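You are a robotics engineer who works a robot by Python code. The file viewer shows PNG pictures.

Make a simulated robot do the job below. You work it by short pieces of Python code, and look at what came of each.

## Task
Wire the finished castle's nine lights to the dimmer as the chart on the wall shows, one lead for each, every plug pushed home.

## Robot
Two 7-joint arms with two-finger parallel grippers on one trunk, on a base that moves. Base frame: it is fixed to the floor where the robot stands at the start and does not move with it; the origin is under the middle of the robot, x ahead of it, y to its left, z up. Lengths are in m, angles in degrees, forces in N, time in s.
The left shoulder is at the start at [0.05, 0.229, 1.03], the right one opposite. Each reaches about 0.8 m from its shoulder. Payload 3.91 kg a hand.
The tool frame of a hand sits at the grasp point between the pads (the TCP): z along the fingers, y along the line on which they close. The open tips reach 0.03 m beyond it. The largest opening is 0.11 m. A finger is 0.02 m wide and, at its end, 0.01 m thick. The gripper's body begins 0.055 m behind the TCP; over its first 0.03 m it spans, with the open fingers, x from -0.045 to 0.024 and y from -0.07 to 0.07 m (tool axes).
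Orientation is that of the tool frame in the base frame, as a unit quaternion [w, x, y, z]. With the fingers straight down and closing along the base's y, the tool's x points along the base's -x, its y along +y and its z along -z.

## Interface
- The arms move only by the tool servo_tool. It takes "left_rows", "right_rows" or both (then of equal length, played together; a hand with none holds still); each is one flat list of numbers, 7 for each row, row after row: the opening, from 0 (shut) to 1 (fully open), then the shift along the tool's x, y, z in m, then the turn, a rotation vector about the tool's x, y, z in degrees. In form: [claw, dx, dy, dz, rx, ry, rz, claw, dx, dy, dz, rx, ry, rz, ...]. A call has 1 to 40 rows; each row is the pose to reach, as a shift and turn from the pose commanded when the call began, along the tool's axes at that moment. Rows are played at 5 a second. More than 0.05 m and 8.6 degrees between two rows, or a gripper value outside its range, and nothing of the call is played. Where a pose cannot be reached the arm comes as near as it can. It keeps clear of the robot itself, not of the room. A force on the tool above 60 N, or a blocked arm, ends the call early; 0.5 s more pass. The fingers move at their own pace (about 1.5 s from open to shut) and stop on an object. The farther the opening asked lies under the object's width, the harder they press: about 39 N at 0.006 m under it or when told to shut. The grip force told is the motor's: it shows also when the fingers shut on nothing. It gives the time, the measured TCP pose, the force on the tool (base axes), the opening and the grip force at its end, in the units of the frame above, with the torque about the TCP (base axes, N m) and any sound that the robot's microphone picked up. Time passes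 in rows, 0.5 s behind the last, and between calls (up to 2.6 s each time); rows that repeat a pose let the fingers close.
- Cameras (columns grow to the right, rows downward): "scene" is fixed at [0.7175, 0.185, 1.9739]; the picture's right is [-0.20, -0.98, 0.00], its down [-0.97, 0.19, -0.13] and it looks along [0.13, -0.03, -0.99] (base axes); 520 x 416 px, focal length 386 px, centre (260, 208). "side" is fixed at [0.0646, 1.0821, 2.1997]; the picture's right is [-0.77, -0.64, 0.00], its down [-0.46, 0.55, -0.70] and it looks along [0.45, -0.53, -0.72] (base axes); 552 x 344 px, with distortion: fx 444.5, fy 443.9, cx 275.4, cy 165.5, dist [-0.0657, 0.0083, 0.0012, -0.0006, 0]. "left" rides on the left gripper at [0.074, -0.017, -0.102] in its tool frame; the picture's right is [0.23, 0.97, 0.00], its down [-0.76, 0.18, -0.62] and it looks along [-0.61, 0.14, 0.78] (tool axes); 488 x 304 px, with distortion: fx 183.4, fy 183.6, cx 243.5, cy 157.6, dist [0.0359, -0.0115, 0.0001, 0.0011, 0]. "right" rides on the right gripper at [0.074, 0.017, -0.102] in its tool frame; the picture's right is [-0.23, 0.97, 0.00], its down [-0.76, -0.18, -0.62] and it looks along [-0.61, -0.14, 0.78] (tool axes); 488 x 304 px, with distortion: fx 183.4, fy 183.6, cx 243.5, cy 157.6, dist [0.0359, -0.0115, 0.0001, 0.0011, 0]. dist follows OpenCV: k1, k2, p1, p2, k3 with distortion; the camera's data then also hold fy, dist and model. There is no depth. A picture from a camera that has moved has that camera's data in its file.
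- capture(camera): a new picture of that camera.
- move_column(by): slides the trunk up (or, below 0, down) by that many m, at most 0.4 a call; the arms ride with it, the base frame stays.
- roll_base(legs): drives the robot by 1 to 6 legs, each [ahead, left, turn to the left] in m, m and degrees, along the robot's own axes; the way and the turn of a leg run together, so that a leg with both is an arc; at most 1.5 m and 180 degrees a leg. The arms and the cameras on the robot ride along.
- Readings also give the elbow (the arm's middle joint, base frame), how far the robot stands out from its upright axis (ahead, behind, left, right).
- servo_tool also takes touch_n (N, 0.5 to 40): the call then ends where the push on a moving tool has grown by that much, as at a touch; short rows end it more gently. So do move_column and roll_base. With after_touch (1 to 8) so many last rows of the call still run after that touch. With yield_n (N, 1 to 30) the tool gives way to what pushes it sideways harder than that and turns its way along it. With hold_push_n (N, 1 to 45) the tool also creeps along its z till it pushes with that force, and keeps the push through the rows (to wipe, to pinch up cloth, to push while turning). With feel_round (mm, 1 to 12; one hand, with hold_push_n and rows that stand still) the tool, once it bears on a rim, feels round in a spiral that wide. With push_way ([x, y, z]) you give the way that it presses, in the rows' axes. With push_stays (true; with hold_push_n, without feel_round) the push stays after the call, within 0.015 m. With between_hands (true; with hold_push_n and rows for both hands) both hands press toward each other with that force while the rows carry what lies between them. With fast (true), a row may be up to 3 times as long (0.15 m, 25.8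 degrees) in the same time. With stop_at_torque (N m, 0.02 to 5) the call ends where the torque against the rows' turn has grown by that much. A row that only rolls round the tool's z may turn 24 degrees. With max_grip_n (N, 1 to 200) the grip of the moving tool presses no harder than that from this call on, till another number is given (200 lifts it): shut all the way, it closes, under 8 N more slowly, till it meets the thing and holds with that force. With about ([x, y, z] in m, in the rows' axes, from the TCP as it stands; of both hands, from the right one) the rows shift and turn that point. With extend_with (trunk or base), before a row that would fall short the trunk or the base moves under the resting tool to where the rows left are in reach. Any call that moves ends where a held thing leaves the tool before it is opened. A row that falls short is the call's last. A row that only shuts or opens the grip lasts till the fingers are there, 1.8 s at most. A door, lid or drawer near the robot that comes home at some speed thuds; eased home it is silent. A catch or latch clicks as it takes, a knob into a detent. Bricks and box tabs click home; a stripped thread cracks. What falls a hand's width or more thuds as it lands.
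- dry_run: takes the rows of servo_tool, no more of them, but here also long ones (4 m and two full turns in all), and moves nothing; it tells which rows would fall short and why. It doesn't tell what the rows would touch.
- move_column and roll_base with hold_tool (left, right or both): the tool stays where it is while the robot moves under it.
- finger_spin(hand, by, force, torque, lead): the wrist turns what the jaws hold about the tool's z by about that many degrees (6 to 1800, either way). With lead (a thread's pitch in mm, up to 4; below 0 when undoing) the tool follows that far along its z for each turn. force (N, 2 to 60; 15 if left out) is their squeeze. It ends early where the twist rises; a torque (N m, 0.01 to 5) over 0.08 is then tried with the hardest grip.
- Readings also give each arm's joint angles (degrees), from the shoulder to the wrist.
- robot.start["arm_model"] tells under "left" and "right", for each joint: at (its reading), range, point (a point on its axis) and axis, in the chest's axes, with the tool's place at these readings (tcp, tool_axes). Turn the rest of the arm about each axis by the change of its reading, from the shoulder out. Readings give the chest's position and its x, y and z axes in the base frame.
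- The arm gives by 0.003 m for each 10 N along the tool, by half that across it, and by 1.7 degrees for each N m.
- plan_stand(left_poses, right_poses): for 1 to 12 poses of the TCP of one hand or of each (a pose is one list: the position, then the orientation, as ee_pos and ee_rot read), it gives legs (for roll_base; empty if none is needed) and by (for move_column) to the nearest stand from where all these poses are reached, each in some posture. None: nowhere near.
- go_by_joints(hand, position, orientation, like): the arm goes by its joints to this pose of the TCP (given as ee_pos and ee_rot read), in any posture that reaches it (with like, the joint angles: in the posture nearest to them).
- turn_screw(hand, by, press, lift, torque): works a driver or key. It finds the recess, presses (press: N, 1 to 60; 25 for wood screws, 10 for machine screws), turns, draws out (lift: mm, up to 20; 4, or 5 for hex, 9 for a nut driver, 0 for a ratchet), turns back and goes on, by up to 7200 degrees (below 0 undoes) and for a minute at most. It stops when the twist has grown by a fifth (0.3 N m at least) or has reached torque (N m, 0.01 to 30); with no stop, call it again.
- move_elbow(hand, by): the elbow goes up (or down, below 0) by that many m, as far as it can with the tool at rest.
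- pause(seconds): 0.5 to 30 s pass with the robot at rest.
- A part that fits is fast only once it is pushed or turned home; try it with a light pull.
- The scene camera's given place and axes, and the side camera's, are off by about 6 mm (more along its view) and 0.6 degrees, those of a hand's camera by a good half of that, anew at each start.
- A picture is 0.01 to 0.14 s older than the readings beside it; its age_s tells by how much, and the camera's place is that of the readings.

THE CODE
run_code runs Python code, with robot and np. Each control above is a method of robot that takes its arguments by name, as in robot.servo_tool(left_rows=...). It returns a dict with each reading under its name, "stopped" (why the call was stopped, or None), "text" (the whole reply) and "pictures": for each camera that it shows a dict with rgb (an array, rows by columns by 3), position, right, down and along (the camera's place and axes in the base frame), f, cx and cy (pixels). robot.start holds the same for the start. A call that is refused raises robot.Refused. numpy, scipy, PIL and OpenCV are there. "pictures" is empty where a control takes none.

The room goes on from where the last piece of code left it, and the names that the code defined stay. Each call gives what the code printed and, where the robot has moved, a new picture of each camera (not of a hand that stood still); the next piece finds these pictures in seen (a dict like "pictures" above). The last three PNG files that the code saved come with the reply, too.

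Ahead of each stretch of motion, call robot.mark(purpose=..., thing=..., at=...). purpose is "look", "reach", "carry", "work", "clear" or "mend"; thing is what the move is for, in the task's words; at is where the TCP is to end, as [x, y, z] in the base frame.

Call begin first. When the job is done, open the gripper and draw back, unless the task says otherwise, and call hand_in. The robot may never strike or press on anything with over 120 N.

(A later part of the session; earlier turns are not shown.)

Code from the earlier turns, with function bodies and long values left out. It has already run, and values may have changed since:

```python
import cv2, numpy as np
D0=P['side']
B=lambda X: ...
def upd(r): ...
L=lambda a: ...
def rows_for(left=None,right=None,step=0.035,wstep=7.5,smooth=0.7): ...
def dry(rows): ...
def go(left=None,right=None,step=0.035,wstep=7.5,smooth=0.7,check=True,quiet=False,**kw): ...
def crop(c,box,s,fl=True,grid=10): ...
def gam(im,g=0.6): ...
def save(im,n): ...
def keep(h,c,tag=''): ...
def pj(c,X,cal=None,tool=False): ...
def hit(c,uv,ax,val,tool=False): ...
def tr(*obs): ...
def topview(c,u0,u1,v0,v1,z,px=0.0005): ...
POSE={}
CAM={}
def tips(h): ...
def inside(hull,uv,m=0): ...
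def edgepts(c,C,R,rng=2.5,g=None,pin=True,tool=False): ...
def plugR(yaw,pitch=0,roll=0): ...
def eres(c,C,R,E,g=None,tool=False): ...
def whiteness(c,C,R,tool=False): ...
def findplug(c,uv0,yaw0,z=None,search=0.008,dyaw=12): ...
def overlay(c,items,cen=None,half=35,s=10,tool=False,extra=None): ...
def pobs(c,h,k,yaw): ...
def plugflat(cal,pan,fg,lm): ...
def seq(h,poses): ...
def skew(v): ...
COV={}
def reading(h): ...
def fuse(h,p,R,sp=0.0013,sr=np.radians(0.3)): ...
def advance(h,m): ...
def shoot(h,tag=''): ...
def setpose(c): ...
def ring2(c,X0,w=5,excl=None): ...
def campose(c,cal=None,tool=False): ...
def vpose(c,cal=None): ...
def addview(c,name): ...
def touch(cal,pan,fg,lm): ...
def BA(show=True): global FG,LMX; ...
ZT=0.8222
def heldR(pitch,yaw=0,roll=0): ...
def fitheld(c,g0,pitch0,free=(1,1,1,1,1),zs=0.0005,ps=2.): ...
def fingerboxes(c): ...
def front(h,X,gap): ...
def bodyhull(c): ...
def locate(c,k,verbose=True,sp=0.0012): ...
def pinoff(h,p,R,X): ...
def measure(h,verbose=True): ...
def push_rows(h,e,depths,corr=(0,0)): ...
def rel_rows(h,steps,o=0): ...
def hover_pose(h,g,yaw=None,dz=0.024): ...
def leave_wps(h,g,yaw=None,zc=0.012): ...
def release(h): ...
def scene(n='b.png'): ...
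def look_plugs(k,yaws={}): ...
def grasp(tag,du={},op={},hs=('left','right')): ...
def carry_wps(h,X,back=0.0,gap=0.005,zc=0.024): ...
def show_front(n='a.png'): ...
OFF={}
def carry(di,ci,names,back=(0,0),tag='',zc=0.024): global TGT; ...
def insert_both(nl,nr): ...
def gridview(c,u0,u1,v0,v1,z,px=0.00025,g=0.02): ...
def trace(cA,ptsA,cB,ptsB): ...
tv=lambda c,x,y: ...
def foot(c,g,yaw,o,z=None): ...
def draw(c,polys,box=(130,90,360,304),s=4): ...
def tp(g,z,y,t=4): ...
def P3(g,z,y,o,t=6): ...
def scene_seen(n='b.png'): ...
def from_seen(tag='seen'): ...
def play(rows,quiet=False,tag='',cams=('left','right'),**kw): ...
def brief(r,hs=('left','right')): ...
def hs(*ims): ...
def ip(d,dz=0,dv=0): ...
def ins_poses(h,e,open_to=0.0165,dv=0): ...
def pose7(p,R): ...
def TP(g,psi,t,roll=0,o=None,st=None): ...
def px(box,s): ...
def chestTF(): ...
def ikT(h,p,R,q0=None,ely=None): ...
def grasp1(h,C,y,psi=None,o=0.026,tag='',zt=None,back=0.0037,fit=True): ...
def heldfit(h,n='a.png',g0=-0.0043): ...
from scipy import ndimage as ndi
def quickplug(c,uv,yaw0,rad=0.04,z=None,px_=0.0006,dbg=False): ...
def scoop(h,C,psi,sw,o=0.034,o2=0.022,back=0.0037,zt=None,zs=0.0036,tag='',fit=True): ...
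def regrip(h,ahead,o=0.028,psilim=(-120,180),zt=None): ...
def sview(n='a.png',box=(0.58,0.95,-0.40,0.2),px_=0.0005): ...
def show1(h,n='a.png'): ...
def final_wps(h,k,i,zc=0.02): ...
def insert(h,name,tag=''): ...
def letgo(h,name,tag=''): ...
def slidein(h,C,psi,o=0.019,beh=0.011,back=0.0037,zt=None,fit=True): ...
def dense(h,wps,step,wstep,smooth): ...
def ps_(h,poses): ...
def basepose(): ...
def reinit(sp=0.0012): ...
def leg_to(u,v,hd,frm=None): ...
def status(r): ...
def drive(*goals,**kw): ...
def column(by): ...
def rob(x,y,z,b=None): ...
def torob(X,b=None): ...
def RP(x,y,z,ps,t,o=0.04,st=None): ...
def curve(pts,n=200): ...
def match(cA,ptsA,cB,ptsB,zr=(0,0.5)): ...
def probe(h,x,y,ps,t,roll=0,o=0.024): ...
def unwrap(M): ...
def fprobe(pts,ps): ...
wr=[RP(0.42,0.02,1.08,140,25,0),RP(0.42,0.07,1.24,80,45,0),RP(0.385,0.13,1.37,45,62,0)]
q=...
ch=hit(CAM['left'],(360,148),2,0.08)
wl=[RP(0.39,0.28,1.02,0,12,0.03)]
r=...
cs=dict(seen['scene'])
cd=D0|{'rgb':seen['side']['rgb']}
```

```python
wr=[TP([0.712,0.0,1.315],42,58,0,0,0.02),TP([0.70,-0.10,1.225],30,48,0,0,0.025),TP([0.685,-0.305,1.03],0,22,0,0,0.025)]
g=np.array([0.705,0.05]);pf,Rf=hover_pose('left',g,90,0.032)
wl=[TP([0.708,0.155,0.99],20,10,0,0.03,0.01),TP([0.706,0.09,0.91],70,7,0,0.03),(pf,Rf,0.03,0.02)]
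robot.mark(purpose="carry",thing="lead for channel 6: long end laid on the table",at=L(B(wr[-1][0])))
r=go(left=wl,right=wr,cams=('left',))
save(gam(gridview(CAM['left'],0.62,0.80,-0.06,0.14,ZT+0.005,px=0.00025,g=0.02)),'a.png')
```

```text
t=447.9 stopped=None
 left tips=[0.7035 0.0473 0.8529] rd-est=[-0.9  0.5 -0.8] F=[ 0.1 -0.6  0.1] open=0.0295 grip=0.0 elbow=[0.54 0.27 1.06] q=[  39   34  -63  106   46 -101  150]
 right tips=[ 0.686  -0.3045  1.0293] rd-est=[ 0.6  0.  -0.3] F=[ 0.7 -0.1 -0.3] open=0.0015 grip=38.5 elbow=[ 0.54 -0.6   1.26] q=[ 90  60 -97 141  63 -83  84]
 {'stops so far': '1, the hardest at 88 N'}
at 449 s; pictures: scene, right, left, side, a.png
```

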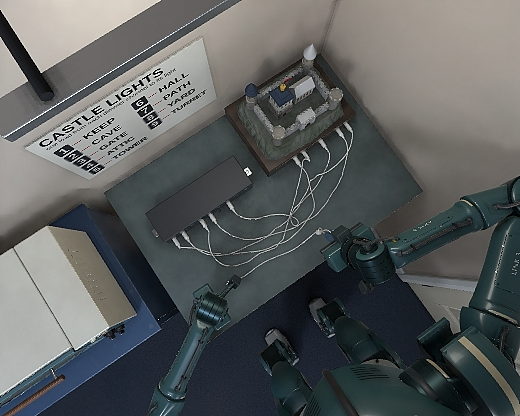

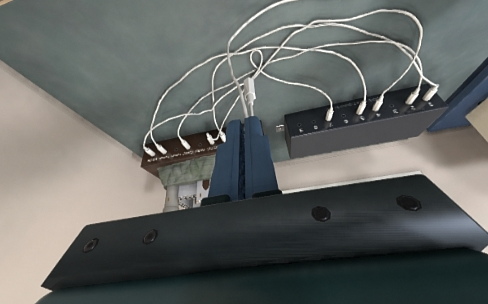

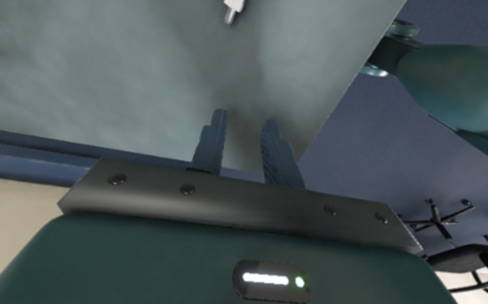

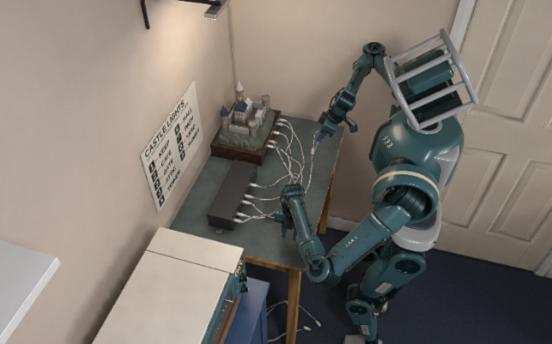

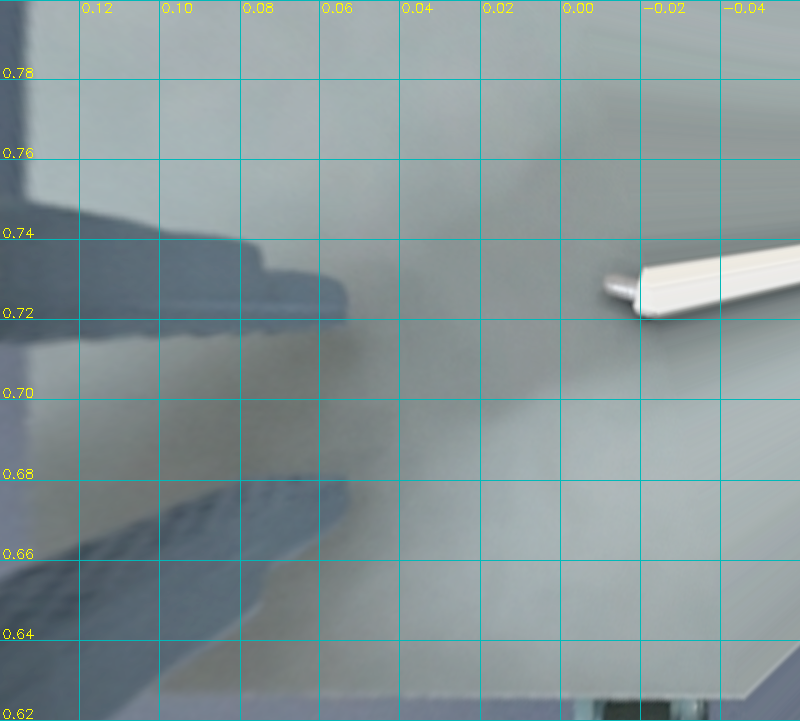

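```python
def pick(h,g,yaw,lim,rad=0.03,o=0.028,z=None,zt=None,tol=0.02):
    c=CAM[h];a=quickplug(c,np.array(g[:2]),np.radians(yaw),rad=rad,z=z)
    if a is None or not 60<a[2]<230 or np.linalg.norm(a[0][:2]-g[:2])>tol:
        print('unsure',a);ok=False
    else:
        C,y,q=findplug(c,a[0][:2],a[1],z=z,search=0);print('plug',np.round(a[0],4),round(np.degrees(a[1])),a[2],'fit',np.round(C,4),round(np.degrees(y)),q)
        ok=q[0]>40 and q[1]<0.55 and lim[0]-14<np.degrees(y)<lim[1]+14
    zz=ZT+0.005 if z is None else z
    im=gam(gridview(c,g[0]-0.06,g[0]+0.06,g[1]-0.06,g[1]+0.06,zz,px=0.0002,g=0.01))
    r=None
    if ok:r=scoop(h,C,float(np.clip(np.degrees(y),*lim)),0,o=o,zt=zt,zs=0.001)
    save(im,'b.png');return r
g=np.array([0.724,-0.031]);pf,Rf=hover_pose('left',g,78,0.024)
robot.mark(purpose="reach",thing="plug of the lead for channel 6",at=L(B(tp(g,0.8215,78,7)[0])))
r=go(left=[(pf,Rf,0.028,0.025)],check=False,cams=('left',))
r=pick('left',g,78,(-100,108))
```

```text
t=452.0 stopped=None
 left tips=[ 0.7233 -0.035   0.8461] rd-est=[ 0.1 -0.2 -0.2] F=[ 0.2 -1.3 -0.5] open=0.0284 grip=0.1 elbow=[0.58 0.2  1.05] q=[  44   20  -69   96   44 -101  143]
 {'stops so far': '1, the hardest at 88 N'}
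plug [ 0.723  -0.0358  0.8274] 80 86 fit [ 0.7246 -0.0314  0.8274] 76 (73, 0.23, np.float64(-0.39))
t=455.4 stopped=None
 left tips=[ 0.724  -0.0349  0.8217] rd-est=[0.5 0.3 0.4] F=[ 0.   0.1 -0.6] open=0.0107 grip=38.9 elbow=[0.57 0.2  1.04] q=[ 42  20 -70  93  42 -97 140]
 {'stops so far': '1, the hardest at 88 N'}
 held left [ -0.0039   0.0002   0.025    6.8331   0.4903 -12.097   -0.5071] 29 0.18
at 456 s; pictures: scene, left, side, a.png, b.png
```

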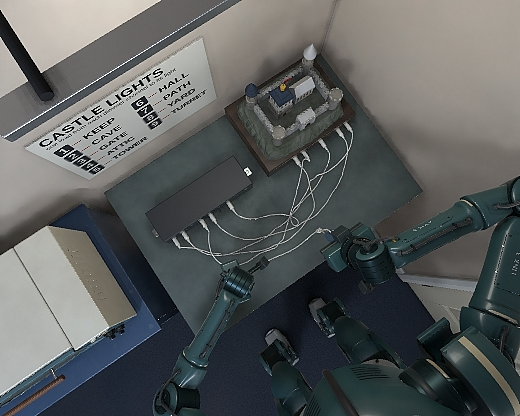

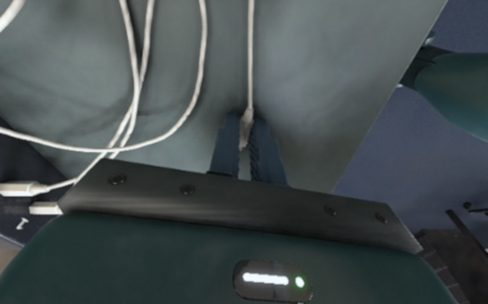

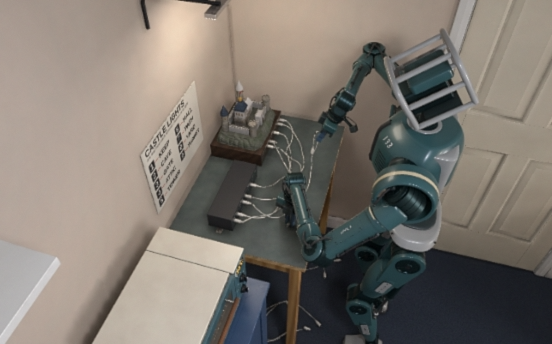

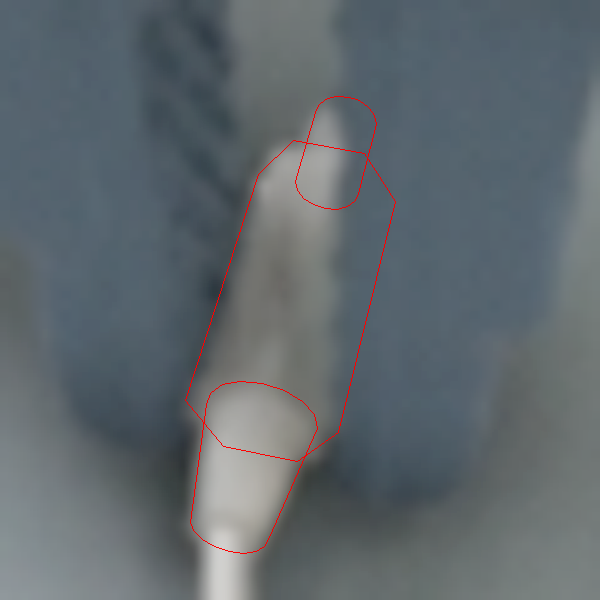

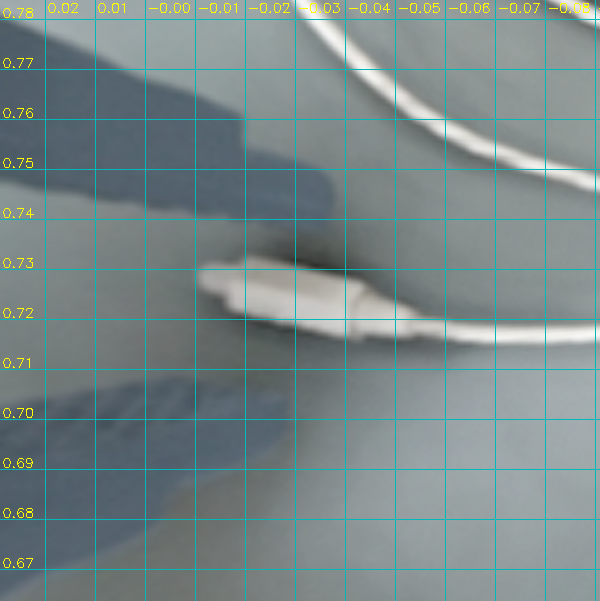

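```python
cd=D0|{'rgb':seen['side']['rgb']}
cr=keep('right',robot.capture(camera='right')['pictures']['right']);cr['pp'],cr['Rp']=cr['p'],cr['R'];cr['pr'],cr['Rr']=reading('right');setpose(cr);CAM['right']=cr
save(gam(hs(crop(cd,(295,120,345,175),12,False),crop(cr,(215,50,285,140),8,False)),0.8),'a.png')
print(tr((cr,(249.5,88)),(cd,(313.5,150.5))),tips('right'))
for w in[TP([0.686,-0.305,1.03],0,22),TP([0.69,-0.385,0.97],-45,25),TP([0.685,-0.29,0.85],-70,12),TP([0.70,-0.40,0.85],-90,7)]:
    print([ikT('right',*w[:2],q0=np.array([30,30,-50,120,40,-100,110.]),ely=e) for e in(-0.36,)])
```

```text
(array([ 0.6986, -0.2974,  0.9721]), [0.0008, 0.0008]) [ 0.686  -0.3045  1.0293]
[(array([  37.,   45.,  -39.,  142.,   49., -113.,   65.]), np.float64(0.0001), np.float64(0.0), array([ 0.52, -0.55,  1.09]))]
[(array([  33.,   53.,  -48.,  135.,   37., -113.,  103.]), np.float64(0.0001), np.float64(0.0), array([ 0.49, -0.58,  1.1 ]))]
[(array([  20.,   28.,  -45.,  113.,   24., -112.,  119.]), np.float64(0.0), np.float64(0.0), array([ 0.48, -0.47,  1.  ]))]
[(array([   8.,   26.,  -14.,  110.,   22., -112.,  110.]), np.float64(0.0), np.float64(0.0), array([ 0.43, -0.47,  0.98]))]
at 460 s; pictures: a.png
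```

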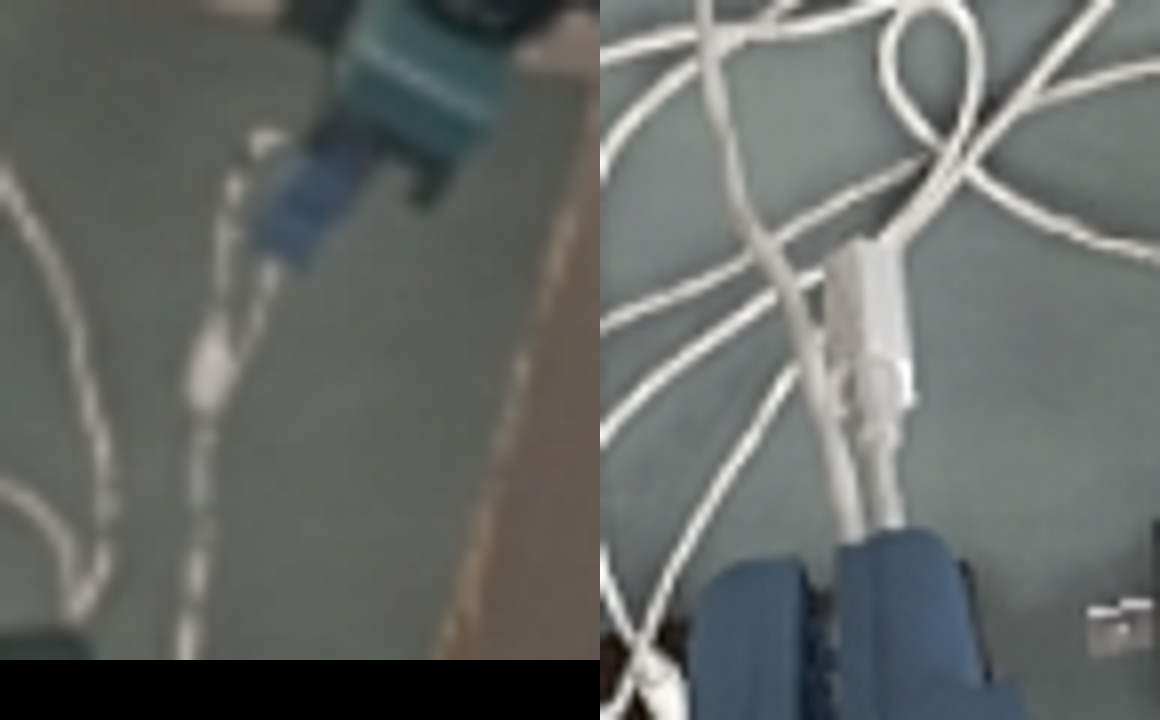

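```python
def elbow(h,by):
    r=upd(robot.move_elbow(hand=h,by=by));COV[h]=COV[h]+np.diag([0.0008**2]*3+[np.radians(0.2)**2]*3);fuse(h,*reading(h));status(r);return r
TGT={'left':('d',5),'right':('c',1)};OFF.clear()
wl=[TP([0.726,-0.037,0.85],74,7,0,0,0.018),TP([0.77,-0.07,0.895],45,7,0,0),TP([0.848,-0.11,0.895],8,7,0,0)]+final_wps('left','d',5)
wr=[TP([0.685,-0.325,0.965],-22,14,0,0,0.02),TP([0.684,-0.39,0.912],-68,7,0,0,0.018),TP([0.68,-0.305,0.842],-85,7,0,0,0.014)]
robot.mark(purpose="carry",thing="lead for channel 6: one plug to the dimmer, the other laid down",at=L(B(wl[-1][0])))
r=elbow('right',-0.14)
if not r['stopped']:
    r=go(left=wl,right=wr,cams=('left',));show1('left')
```

```text
t 462.6 stopped None base [ 0.318 -0.114  0.171  1.259] out [0.463, 0.295, 0.383, 0.528] heard None [-0.479, 0.024]
   left [ 0.724 -0.035  0.822] elbow [0.58 0.21 1.05] q [ 43  20 -71  93  42 -97 141] F [-0.2 -0.5  0.2] 0.0107
   right [ 0.686 -0.304  1.029] elbow [ 0.53 -0.57  1.12] q [  44   50  -47  141   53 -107   69] F [ 0.3 -0.7 -0.4] 0.0015
t=467.8 stopped=None
 left tips=[ 0.8904 -0.1204  0.8547] rd-est=[-0.1 -0.8 -0.5] F=[ 0.  -0.4 -0.2] open=0.0107 grip=38.9 elbow=[0.65 0.08 1.13] q=[ 64  -3 -76  44  56 -76  47]
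 right tips=[ 0.6802 -0.305   0.8418] rd-est=[ 0.2  0.1 -0.3] F=[0.2 0.5 0.2] open=0.0015 grip=39.6 elbow=[ 0.5  -0.52  1.04] q=[  27   38  -53  112   40 -102  140]
 {'stops so far': '1, the hardest at 88 N'}
 held left [ -0.0038   0.0002   0.025    6.0397   0.1529 -12.7025  -0.4789] 27 0.24
left sockets [(3, 0.87), (8, 0.93), (9, 0.94)] res [-0.   0.1 -0.  -0.1  0.   0. ] dp [ 0.1 -0.8  1. ] dr [ 0.06 -0.01 -0.06] sd [0.2 0.2 0.2]
 pin-socket mm [-6.4 -0.8  1. ]
at 469 s; pictures: scene, right, left, side, a.png
```

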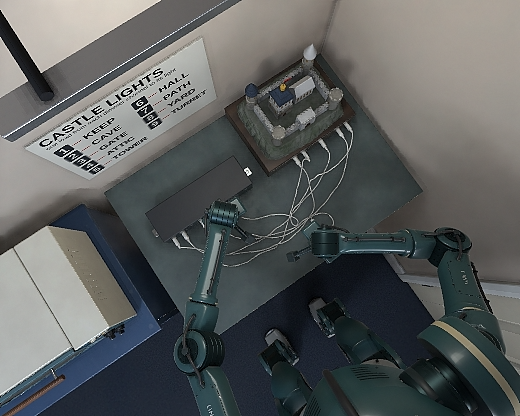

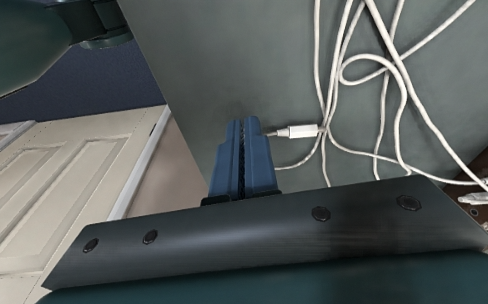

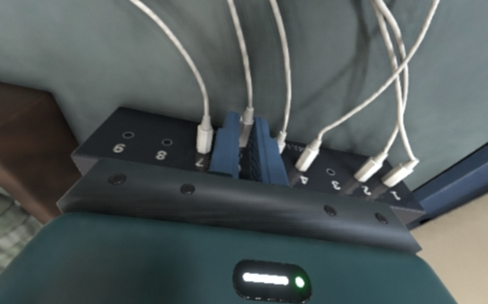

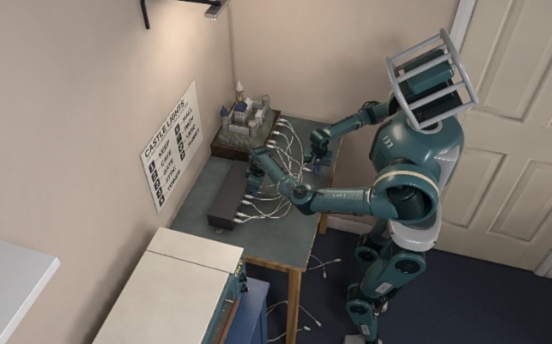

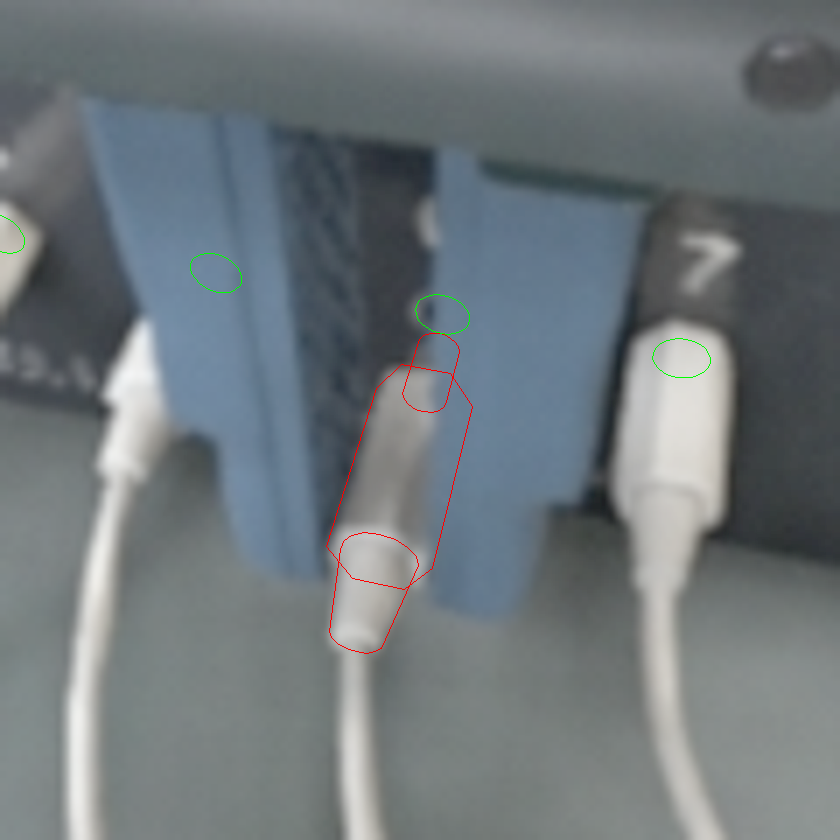

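```python
ok,r=insert('left','dimmer channel 6')
if ok:letgo('left','dimmer channel 6')
c=shoot('right');setpose(c)
save(gam(gridview(c,0.64,0.79,-0.42,-0.24,ZT+0.005,px=0.0002,g=0.01)),'a.png')
```

```text
t=472.1 stopped=None
 left tips=[ 0.9122 -0.1197  0.8541] rd-est=[-6.7  0.   1.8] F=[-18.4   2.8   4.6] open=0.0107 grip=39.0 elbow=[0.64 0.05 1.14] q=[ 66  -9 -75  30  58 -74  40]
 {'heard': 'snap', 'stops so far': '1, the hardest at 88 N'}
  depth/offset mm [8.4 0.  1.4] n 3
t=474.0 stopped=None
 left tips=[ 0.9049 -0.1197  0.8542] rd-est=[ 0.6 -0.3 -0. ] F=[-0.3  0.   0.3] open=0.0179 grip=0.1 elbow=[0.65 0.06 1.14] q=[ 65  -7 -75  36  57 -74  42]
 {'stops so far': '1, the hardest at 88 N'}
at 475 s; pictures: scene, left, side, a.png
```

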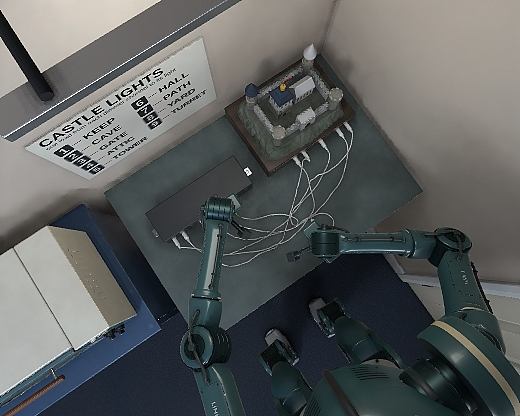

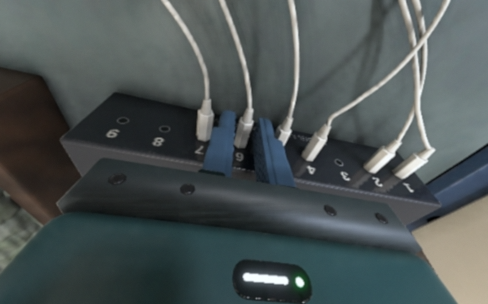

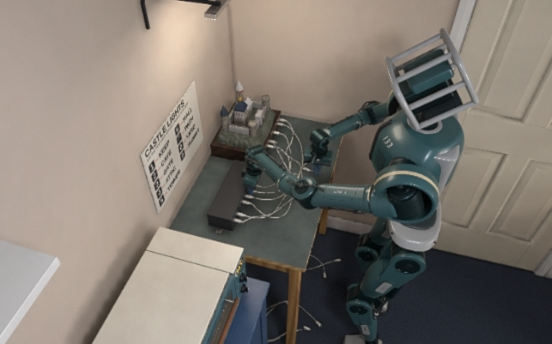

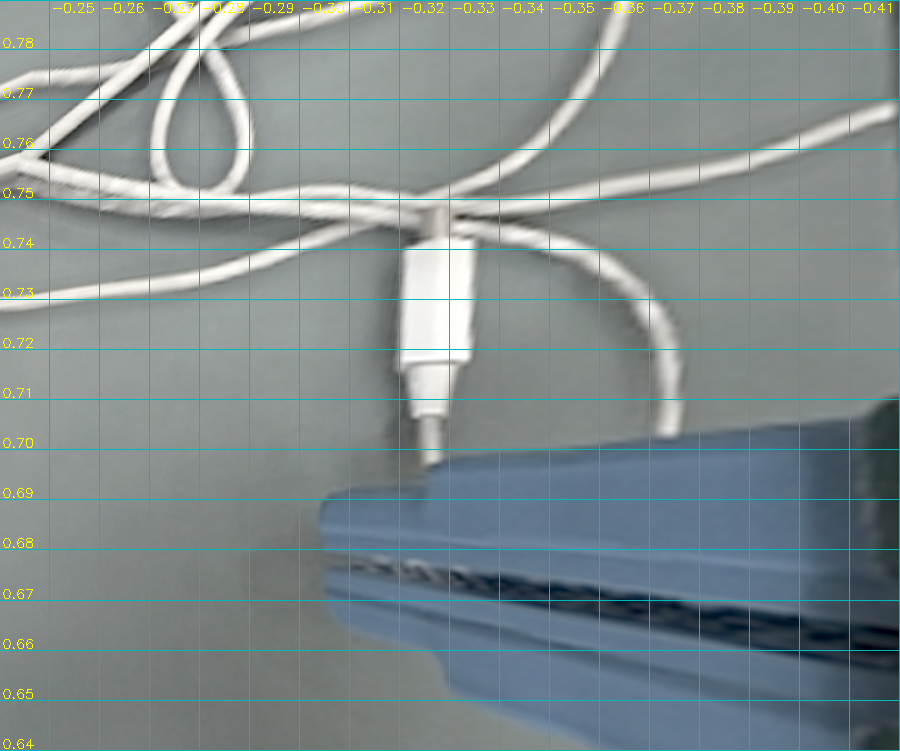

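```python
g=np.array([0.729,-0.3275]);pf,Rf=hover_pose('right',g,-2,0.026)
p,R=POSE['right']
wr=[(p+[-0.004,0,-0.004],R,0.03,0.002),(p+[-0.002,-0.003,0.04],R,0.03,0.02),TP([0.715,-0.325,0.875],-15,7,0,0.028),(pf,Rf,0.028,0.018)]
p0,R0=POSE['left'];wl=[(p0+[-0.003,0,0.024],R0,None,0.014),(p0+[-0.04,0.01,0.06],R0,0.03),TP([0.73,0.06,0.97],0,15,0,0.03)]
robot.mark(purpose="reach",thing="second plug of the lead for channel 6",at=L(B(tp(g,0.8213,0,7)[0])))
r=go(left=wl,right=wr,cams=('right',))
save(gam(gridview(CAM['right'],0.64,0.79,-0.42,-0.24,ZT+0.005,px=0.0002,g=0.01)),'a.png')
```

```text
t=480.9 stopped=None
 left tips=[0.7298 0.06   0.9698] rd-est=[-0.4  0.  -0.4] F=[0.1 0.1 0.3] open=0.0289 grip=0.1 elbow=[0.56 0.34 1.16] q=[ 59  49 -72 125  56 -91  70]
 right tips=[ 0.7252 -0.3275  0.8485] rd-est=[ 0.2 -0.2  0.7] F=[0.7 0.  0.2] open=0.0288 grip=0.0 elbow=[ 0.52 -0.56  1.1 ] q=[ 39  49 -64 110  50 -83  58]
 {'stops so far': '1, the hardest at 88 N'}
at 482 s; pictures: scene, right, left, side, a.png
```

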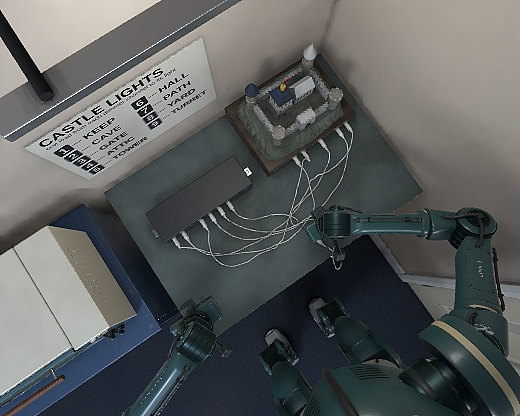

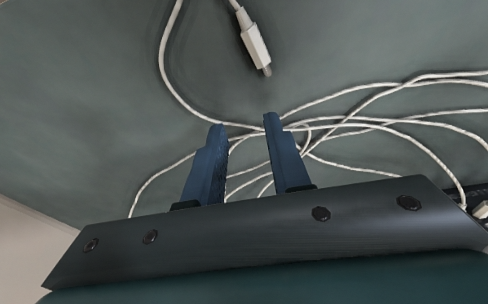

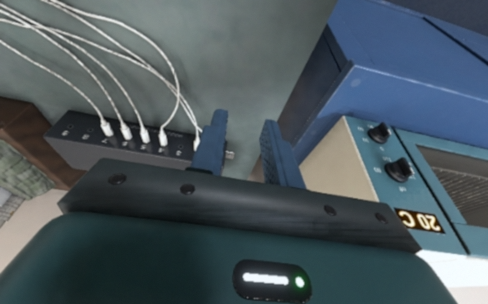

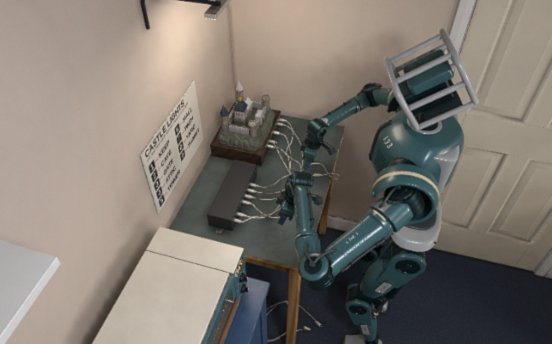

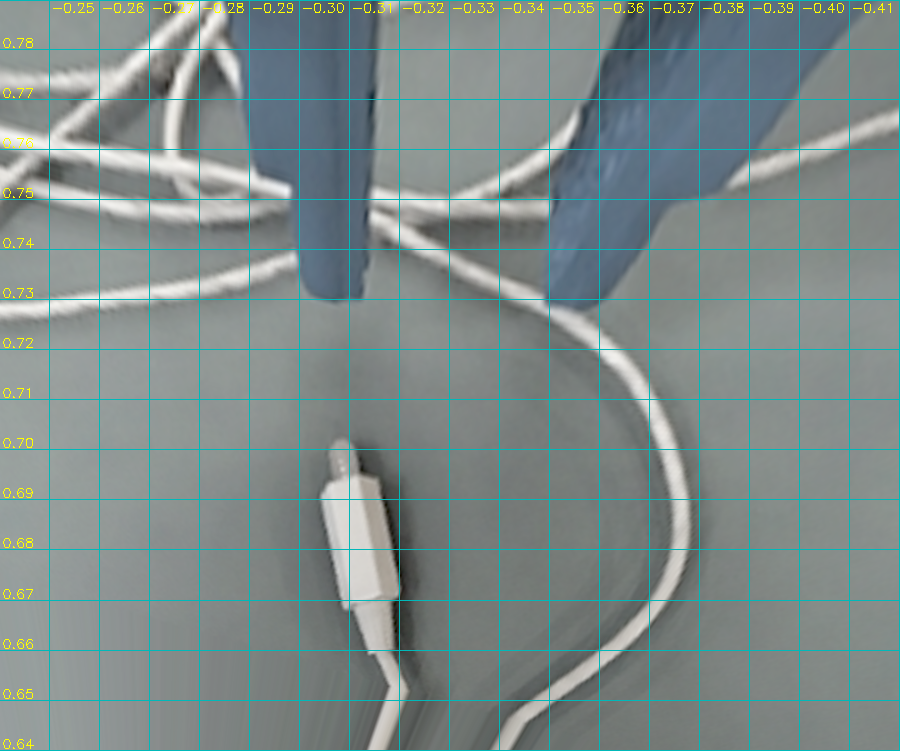

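```python
c1=CAM['right'];from_seen();c2=CAM['right']
aa=[quickplug(c,np.array([0.682,-0.312]),np.radians(10),rad=0.018) for c in(c1,c2)];print(aa)
g=aa[1][0][:2];pf,Rf=hover_pose('right',g+[-0.004,0],10,0.024)
robot.mark(purpose="reach",thing="second plug of the lead for channel 6",at=L(B(tp(g,0.8213,10,7)[0])))
r=go(right=[(pf,Rf,0.028,0.025)],check=False,cams=('right',))
r=pick('right',g,10,(-100,100))
```

```text
[(array([ 0.6825, -0.31  ,  0.8274]), np.float64(0.19081930360499033), 61), None]
Traceback (most recent call last):
  File "code138", line 3, in <module>
    g=aa[1][0][:2];pf,Rf=hover_pose('right',g+[-0.004,0],10,0.024)
      ~~~~~^^^
TypeError: 'NoneType' object is not subscriptable
at 482 s; pictures: none, as the robot has not moved
```

```python
aa=[findplug(c,(0.682,-0.312),np.radians(10),search=0.004) for c in(c1,c2)];print(aa)
def quickplug(c,uv,yaw0,rad=0.04,z=None,px_=0.0006,thr=0.0032):
    z=ZT+0.0052 if z is None else z
    im=topview(c,uv[0]-rad,uv[0]+rad,uv[1]-rad,uv[1]+rad,z,px_).astype(float)
    w=im[...,0];bg=np.median(w);m=w>bg+0.3*(np.percentile(w,99.3)-bg)
    m&=im[...,2]<im[...,0]*1.25+8
    dt=ndi.distance_transform_edt(m)*px_;core=dt>0.0038
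    lab,n=ndi.label(core);best=None
    for k in range(1,n+1):
        ii,jj=np.nonzero(lab==k)
        if len(ii)<20:continue
        P=np.column_stack([uv[0]+rad-ii*px_,uv[1]+rad-jj*px_]);m0=P.mean(0)
        s=np.linalg.norm(m0-uv[:2])-0.00002*min(len(ii),250)
        if best is None or s<best[0]:best=(s,m0,P)
    if best is None:return None
    _,m0,P=best;e,V=np.linalg.eigh(np.cov(P.T));d=V[:,1]
    if d@[np.cos(yaw0),np.sin(yaw0)]<0:d=-d
    y=np.arctan2(d[1],d[0]);y=yaw0+(y-yaw0+np.pi)%(2*np.pi)-np.pi
    return np.array([*(m0+0.0005*d),z]),y,len(P)
print([quickplug(c,np.array([0.682,-0.312]),np.radians(10),rad=0.03) for c in(c1,c2)])
g=aa[1][0][:2];pf,Rf=hover_pose('right',g+[-0.004,0],10,0.024)
robot.mark(purpose="reach",thing="second plug of the lead for channel 6",at=L(B(tp(g,0.8213,10,7)[0])))
r=go(right=[(pf,Rf,0.028,0.025)],check=False,cams=('right',))
r=pick('right',g,10,(-100,100))
```

```text
[(array([ 0.6812, -0.312 ,  0.8274]), np.float64(0.1990432592169831), (127, 0.34, np.float64(-0.27))), (array([ 0.6798, -0.307 ,  0.8274]), np.float64(0.24952216480565936), (122, 0.28, np.float64(-0.67)))]
[(array([ 0.6819, -0.3117,  0.8274]), np.float64(0.20283441995167184), 220), (array([ 0.6801, -0.3068,  0.8274]), np.float64(0.24790852971038602), 181)]
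t=484.2 stopped=None
 right tips=[ 0.6715 -0.3078  0.8463] rd-est=[-1.2 -0.3  0.4] F=[-0.5 -0.3  0.1] open=0.0288 grip=0.0 elbow=[ 0.5  -0.57  1.1 ] q=[ 36  52 -68 121  46 -82  54]
 {'stops so far': '1, the hardest at 88 N'}
unsure (array([ 0.6665, -0.2933,  0.8274]), np.float64(-1.2838641898731682), 38)
at 485 s; pictures: scene, right, side, b.png
```

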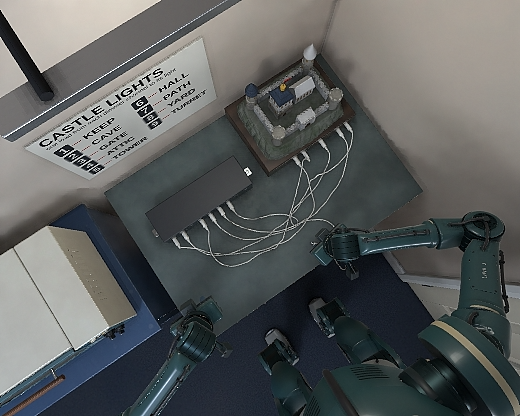

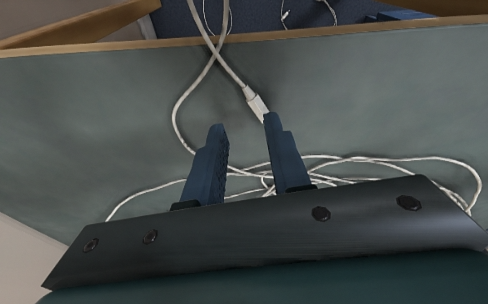

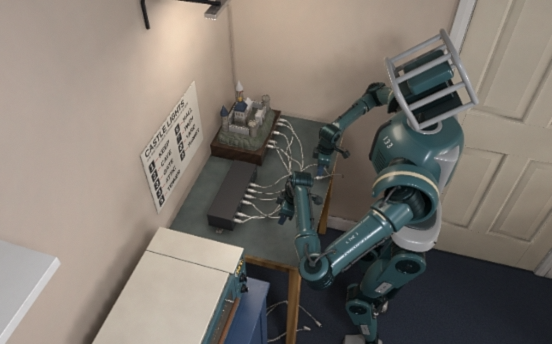

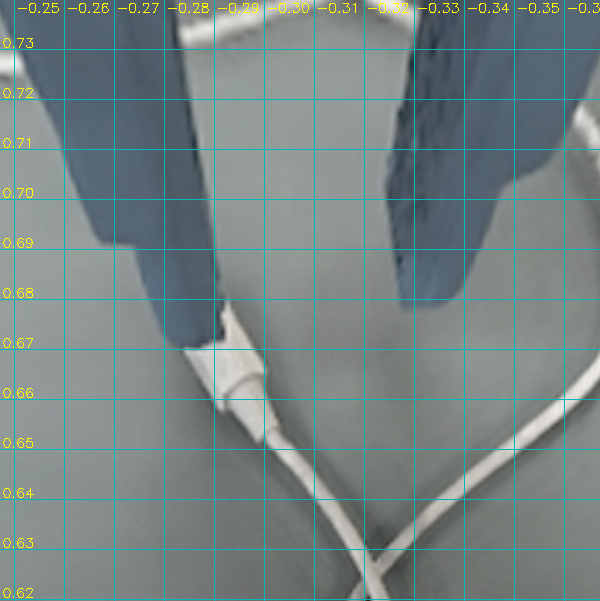

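```python
c1=CAM['right'];from_seen();c2=CAM['right']
aa=[findplug(c,(0.672,-0.291),np.radians(26),search=0.006) for c in(c1,c2)]
for q in aa:print(q[0],np.degrees(q[1]),q[2])
C,y,q=aa[1]
c=shoot('right');setpose(c)
a=quickplug(c,C,y,rad=0.03);print(a)
cands=[findplug(c,C[:2],y,search=0)]+([findplug(c,a[0][:2],a[1] if a[2]>90 else y,search=0)] if a else [])
C,y,q=max(cands,key=lambda q:q[2][0]/(0.2+q[2][1]));print(C,np.degrees(y),q)
if q[0]>50 and q[1]<0.5:
    r=scoop('right',C,np.degrees(y),0,o=0.034,zs=0.001)
save(gam(overlay(c,[(C,plugR(y))],half=40,s=8)),'b.png')
```

```text
[ 0.6735 -0.2886  0.8274] 30.17749723946106 (45, 0.22, np.float64(-0.04))
[ 0.6658 -0.2953  0.8274] 30.41441558514387 (72, 0.27, np.float64(-0.69))
None
Traceback (most recent call last):
  File "code140", line 7, in <module>
    cands=[findplug(c,C[:2],y,search=0)]+([findplug(c,a[0][:2],a[1] if a[2]>90 else y,search=0)] if a else [])
           ~~~~~~~~^^^^^^^^^^^^^^^^^^^^
  File "code19", line 58, in findplug
    s=least_squares(f,x,loss='soft_l1',f_scale=0.3,x_scale=[.001,.001,.05,1,1]);x=s.x
  File "code19", line 57, in f
    r,w=eres(c,np.array([x[0],x[1],z]),plugR(x[2]),E);return np.r_[(r+x[3])*w,x[3]*2,x[4]]
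        ~~~~^^^^^^^^^^^^^^^^^^^^^^^^^^^^^^^^^^^^^^^^^
  File "code19", line 42, in eres
    p=pj(c,C+X@R.T,tool=tool);return np.array([(a-e[5])@e[4] for a,e in zip(p,E)]),np.array([e[6] for e in E])
             ~^~~~
ValueError: matmul: Input operand 1 has a mismatch in its core dimension 0, with gufunc signature (n?,k),(k,m?)->(n?,m?) (size 3 is different from 0)
at 489 s; pictures: none, as the robot has not moved
```

```python
save(gam(crop(c,(120,0,380,200),4,False),0.8),'a.png')
```

```text
at 489 s; pictures: a.png
```

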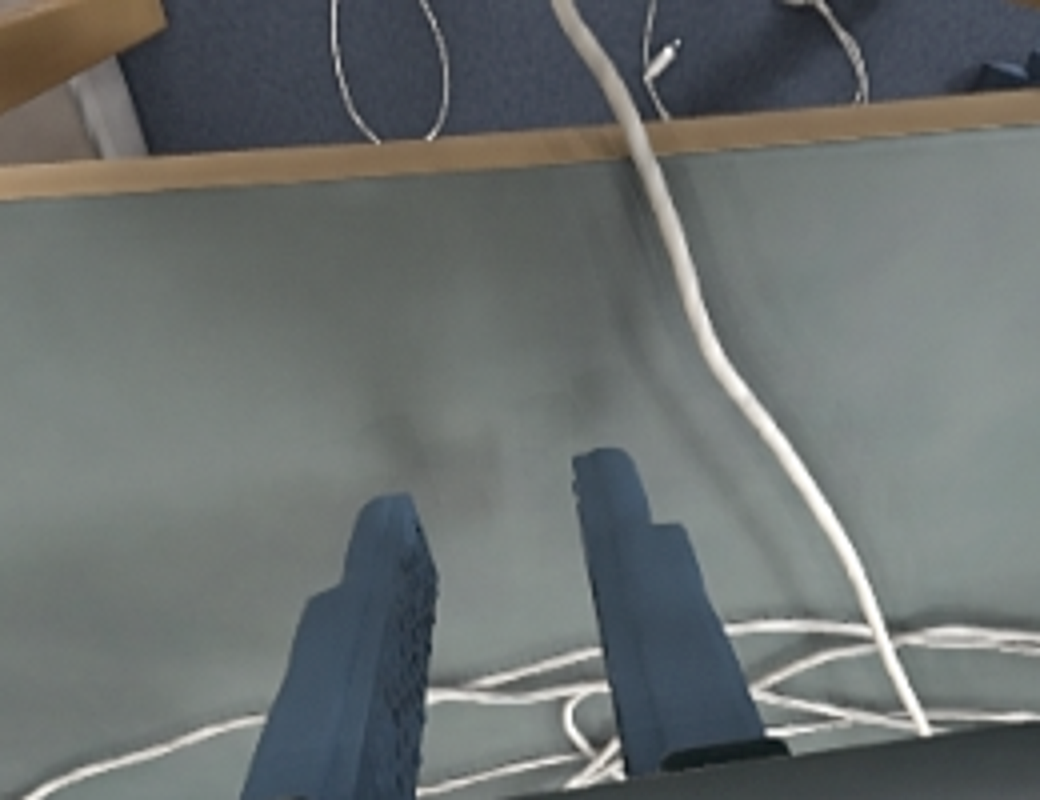

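```python
cs=dict(robot.capture(camera='scene')['pictures']['scene']);cs['h']='scene'
cd=D0|{'rgb':robot.capture(camera='side')['pictures']['side']['rgb']}
c=shoot('right');setpose(c)
save(gam(hs(crop(cd,(290,150,360,260),8,False),crop(cs,(270,200,370,310),8,False)),0.7),'a.png')
save(gam(crop(c,(160,0,400,200),4,False),0.8),'b.png')
```

```text
at 494 s; pictures: a.png, b.png
```

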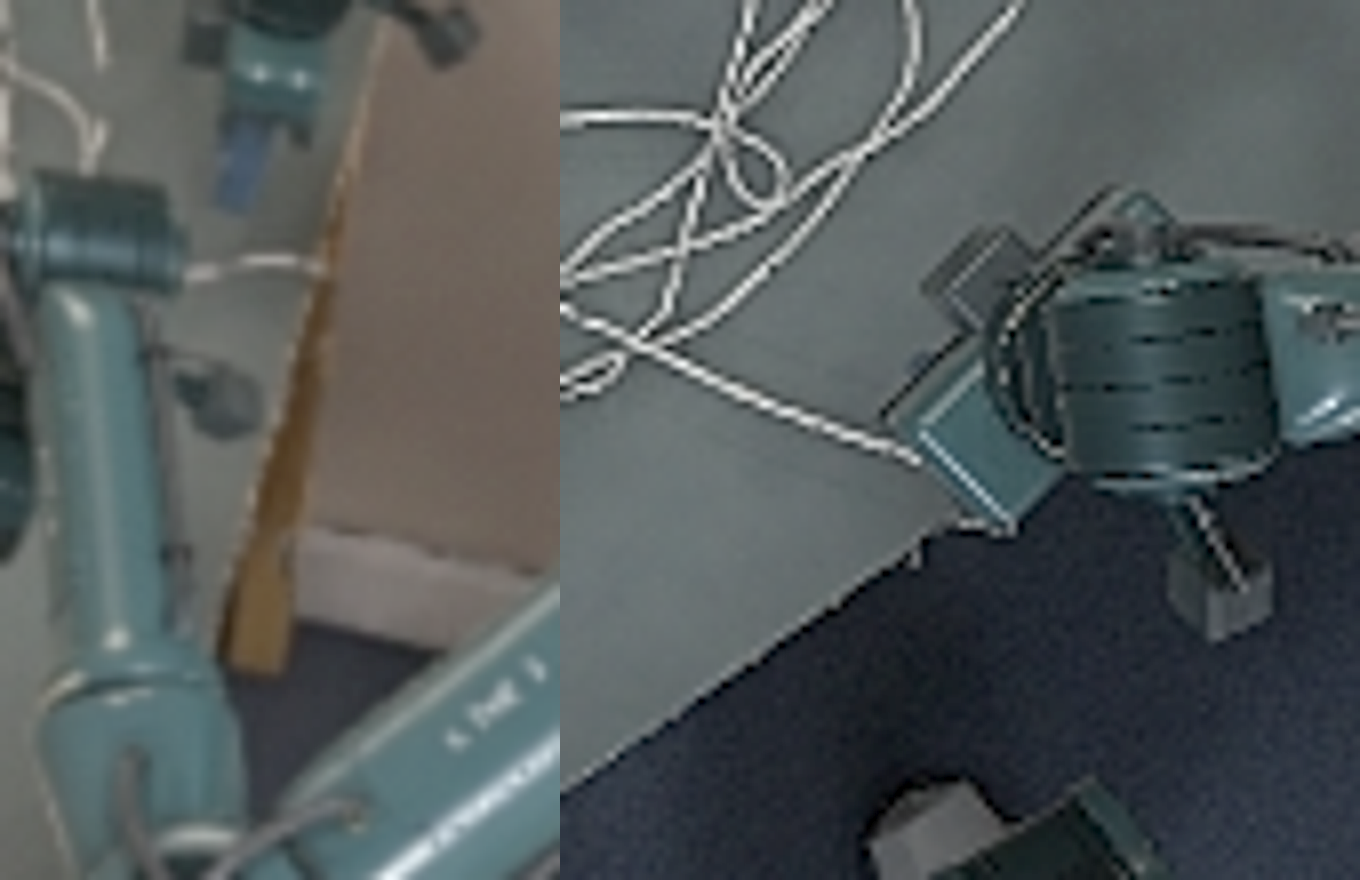

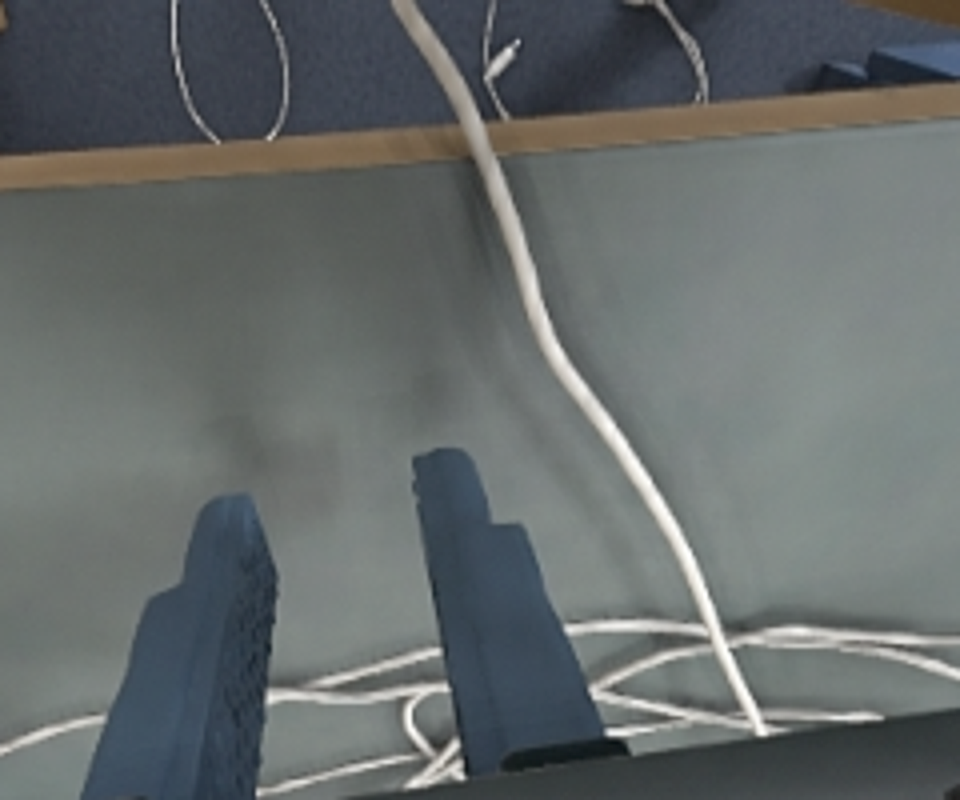

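```python
b=px((160,0),4);d2=px((290,150),8);s2=px((270,200),8)
RR=[b(x,y) for x,y in[(403,2),(440,60),(470,115),(495,185),(530,290),(555,355),(610,430),(680,540)]]
SD=[d2(x,y) for x,y in[(188,274),(230,268),(265,260),(300,265),(325,270),(335,285)]]
for X,e in match(c,RR,cd,SD,zr=(0.76,0.87)):print(np.round(X,3),round(e,1))
for z in(0.6,0.7,0.78):print(z,hit(cs,s2(915-560,560),2,z),hit(cs,s2(975-560,525),2,z))
for w in[TP([0.603,-0.30,0.75],0,0,0),TP([0.603,-0.30,0.76],0,0,-12),TP([0.603,-0.30,0.76],-25,5,-10),TP([0.69,-0.36,1.06],0,0,-40)]:
    print(ikT('left',*w[:2],q0=np.array([50,0,-80,80,55,-85,60.])))
```

```text
[ 0.603 -0.292  0.798] 1.7
[ 0.61  -0.286  0.806] 0.0
[ 0.615 -0.283  0.818] 0.1
[ 0.624 -0.279  0.824] 0.1
[ 0.638 -0.273  0.83 ] 0.1
[ 0.649 -0.267  0.832] 0.0
[ 0.663 -0.255  0.836] 0.2
[ 0.683 -0.24   0.846] 1.1
0.6 [ 0.5941 -0.2717  0.6   ] [ 0.5914 -0.3022  0.6   ]
0.7 [ 0.6043 -0.2608  0.7   ] [ 0.6017 -0.2891  0.7   ]
0.78 [ 0.6124 -0.2521  0.78  ] [ 0.61   -0.2785  0.78  ]
(array([ 39., -21., -90.,  55.,  40., -79.,  81.]), np.float64(0.0002), np.float64(0.1), array([ 0.55, -0.01,  1.04]))
(array([ 37., -11., -87.,  70.,  38., -73.,  81.]), np.float64(0.0), np.float64(0.0), array([0.55, 0.04, 1.02]))
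(array([ 41., -12., -92.,  69.,  42., -71.,  60.]), np.float64(0.0), np.float64(0.0), array([0.56, 0.04, 1.03]))
(array([ 56., -11., -60.,  88.,  57., -79.,  80.]), np.float64(0.0), np.float64(0.0), array([0.62, 0.04, 1.1 ]))
at 494 s; pictures: none, as the robot has not moved
```

```python
wr=[TP([0.70,-0.36,0.89],-15,10,0,0.036),TP([0.77,-0.50,0.91],-65,10,0,0.036)]
wl=[TP([0.69,-0.08,0.94],0,8,-5,0.04),TP([0.61,-0.26,0.89],-5,3,-10,0.05),TP([0.599,-0.288,0.85],-8,0,-10,0.05,0.025),TP([0.597,-0.291,0.763],-8,0,-10,0.045,0.02)]
robot.mark(purpose="mend",thing="lead for channel 6, hanging from the table's edge",at=L(B(wl[-1][0])))
rows=rows_for(left=wl,right=wr);t=dry(rows);print(t)
if 'every row' in t:
    r=elbow('right',-0.08)
    rows=rows_for(left=wl);n=len(rows['left']);rr=rows_for(right=wr)['right'];rows['right']=np.vstack([rr]+[rr[-1]]*(n-len(rr)))
    r=play(rows,cams=('left',))
    save(gam(crop(CAM['left'],(160,20,330,210),5,False),0.8),'a.png')
```

```text
every row is in reach
t 495.9 stopped None base [ 0.318 -0.113  0.171  1.258] out [0.432, 0.295, 0.516, 0.491] heard None [-0.479, 0.024]
   left [0.73 0.06 0.97] elbow [0.56 0.34 1.15] q [ 60  49 -72 125  56 -92  70] F [ 0.3 -0.7  0.3] 0.0289
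   right [ 0.671 -0.308  0.846] elbow [ 0.44 -0.53  1.03] q [ 14  40 -40 120  36 -95  39] F [ 0.7 -0.9 -0.6] 0.0288
t=500.6 stopped=None
 left tips=[ 0.5967 -0.2907  0.7631] rd-est=[-0.3  0.6  0. ] F=[0.6 0.8 0.1] open=0.0449 grip=0.0 elbow=[0.57 0.04 1.03] q=[ 42 -10 -92  72  45 -72  77]
 right tips=[ 0.7702 -0.4997  0.9099] rd-est=[ 0.1  0.5 -0.3] F=[-0.6 -0.4 -0.1] open=0.0359 grip=0.1 elbow=[ 0.47 -0.53  1.04] q=[  21   39  -12   99   33 -108   78]
 {'stops so far': '1, the hardest at 88 N'}
at 502 s; pictures: scene, right, left, side, a.png
```

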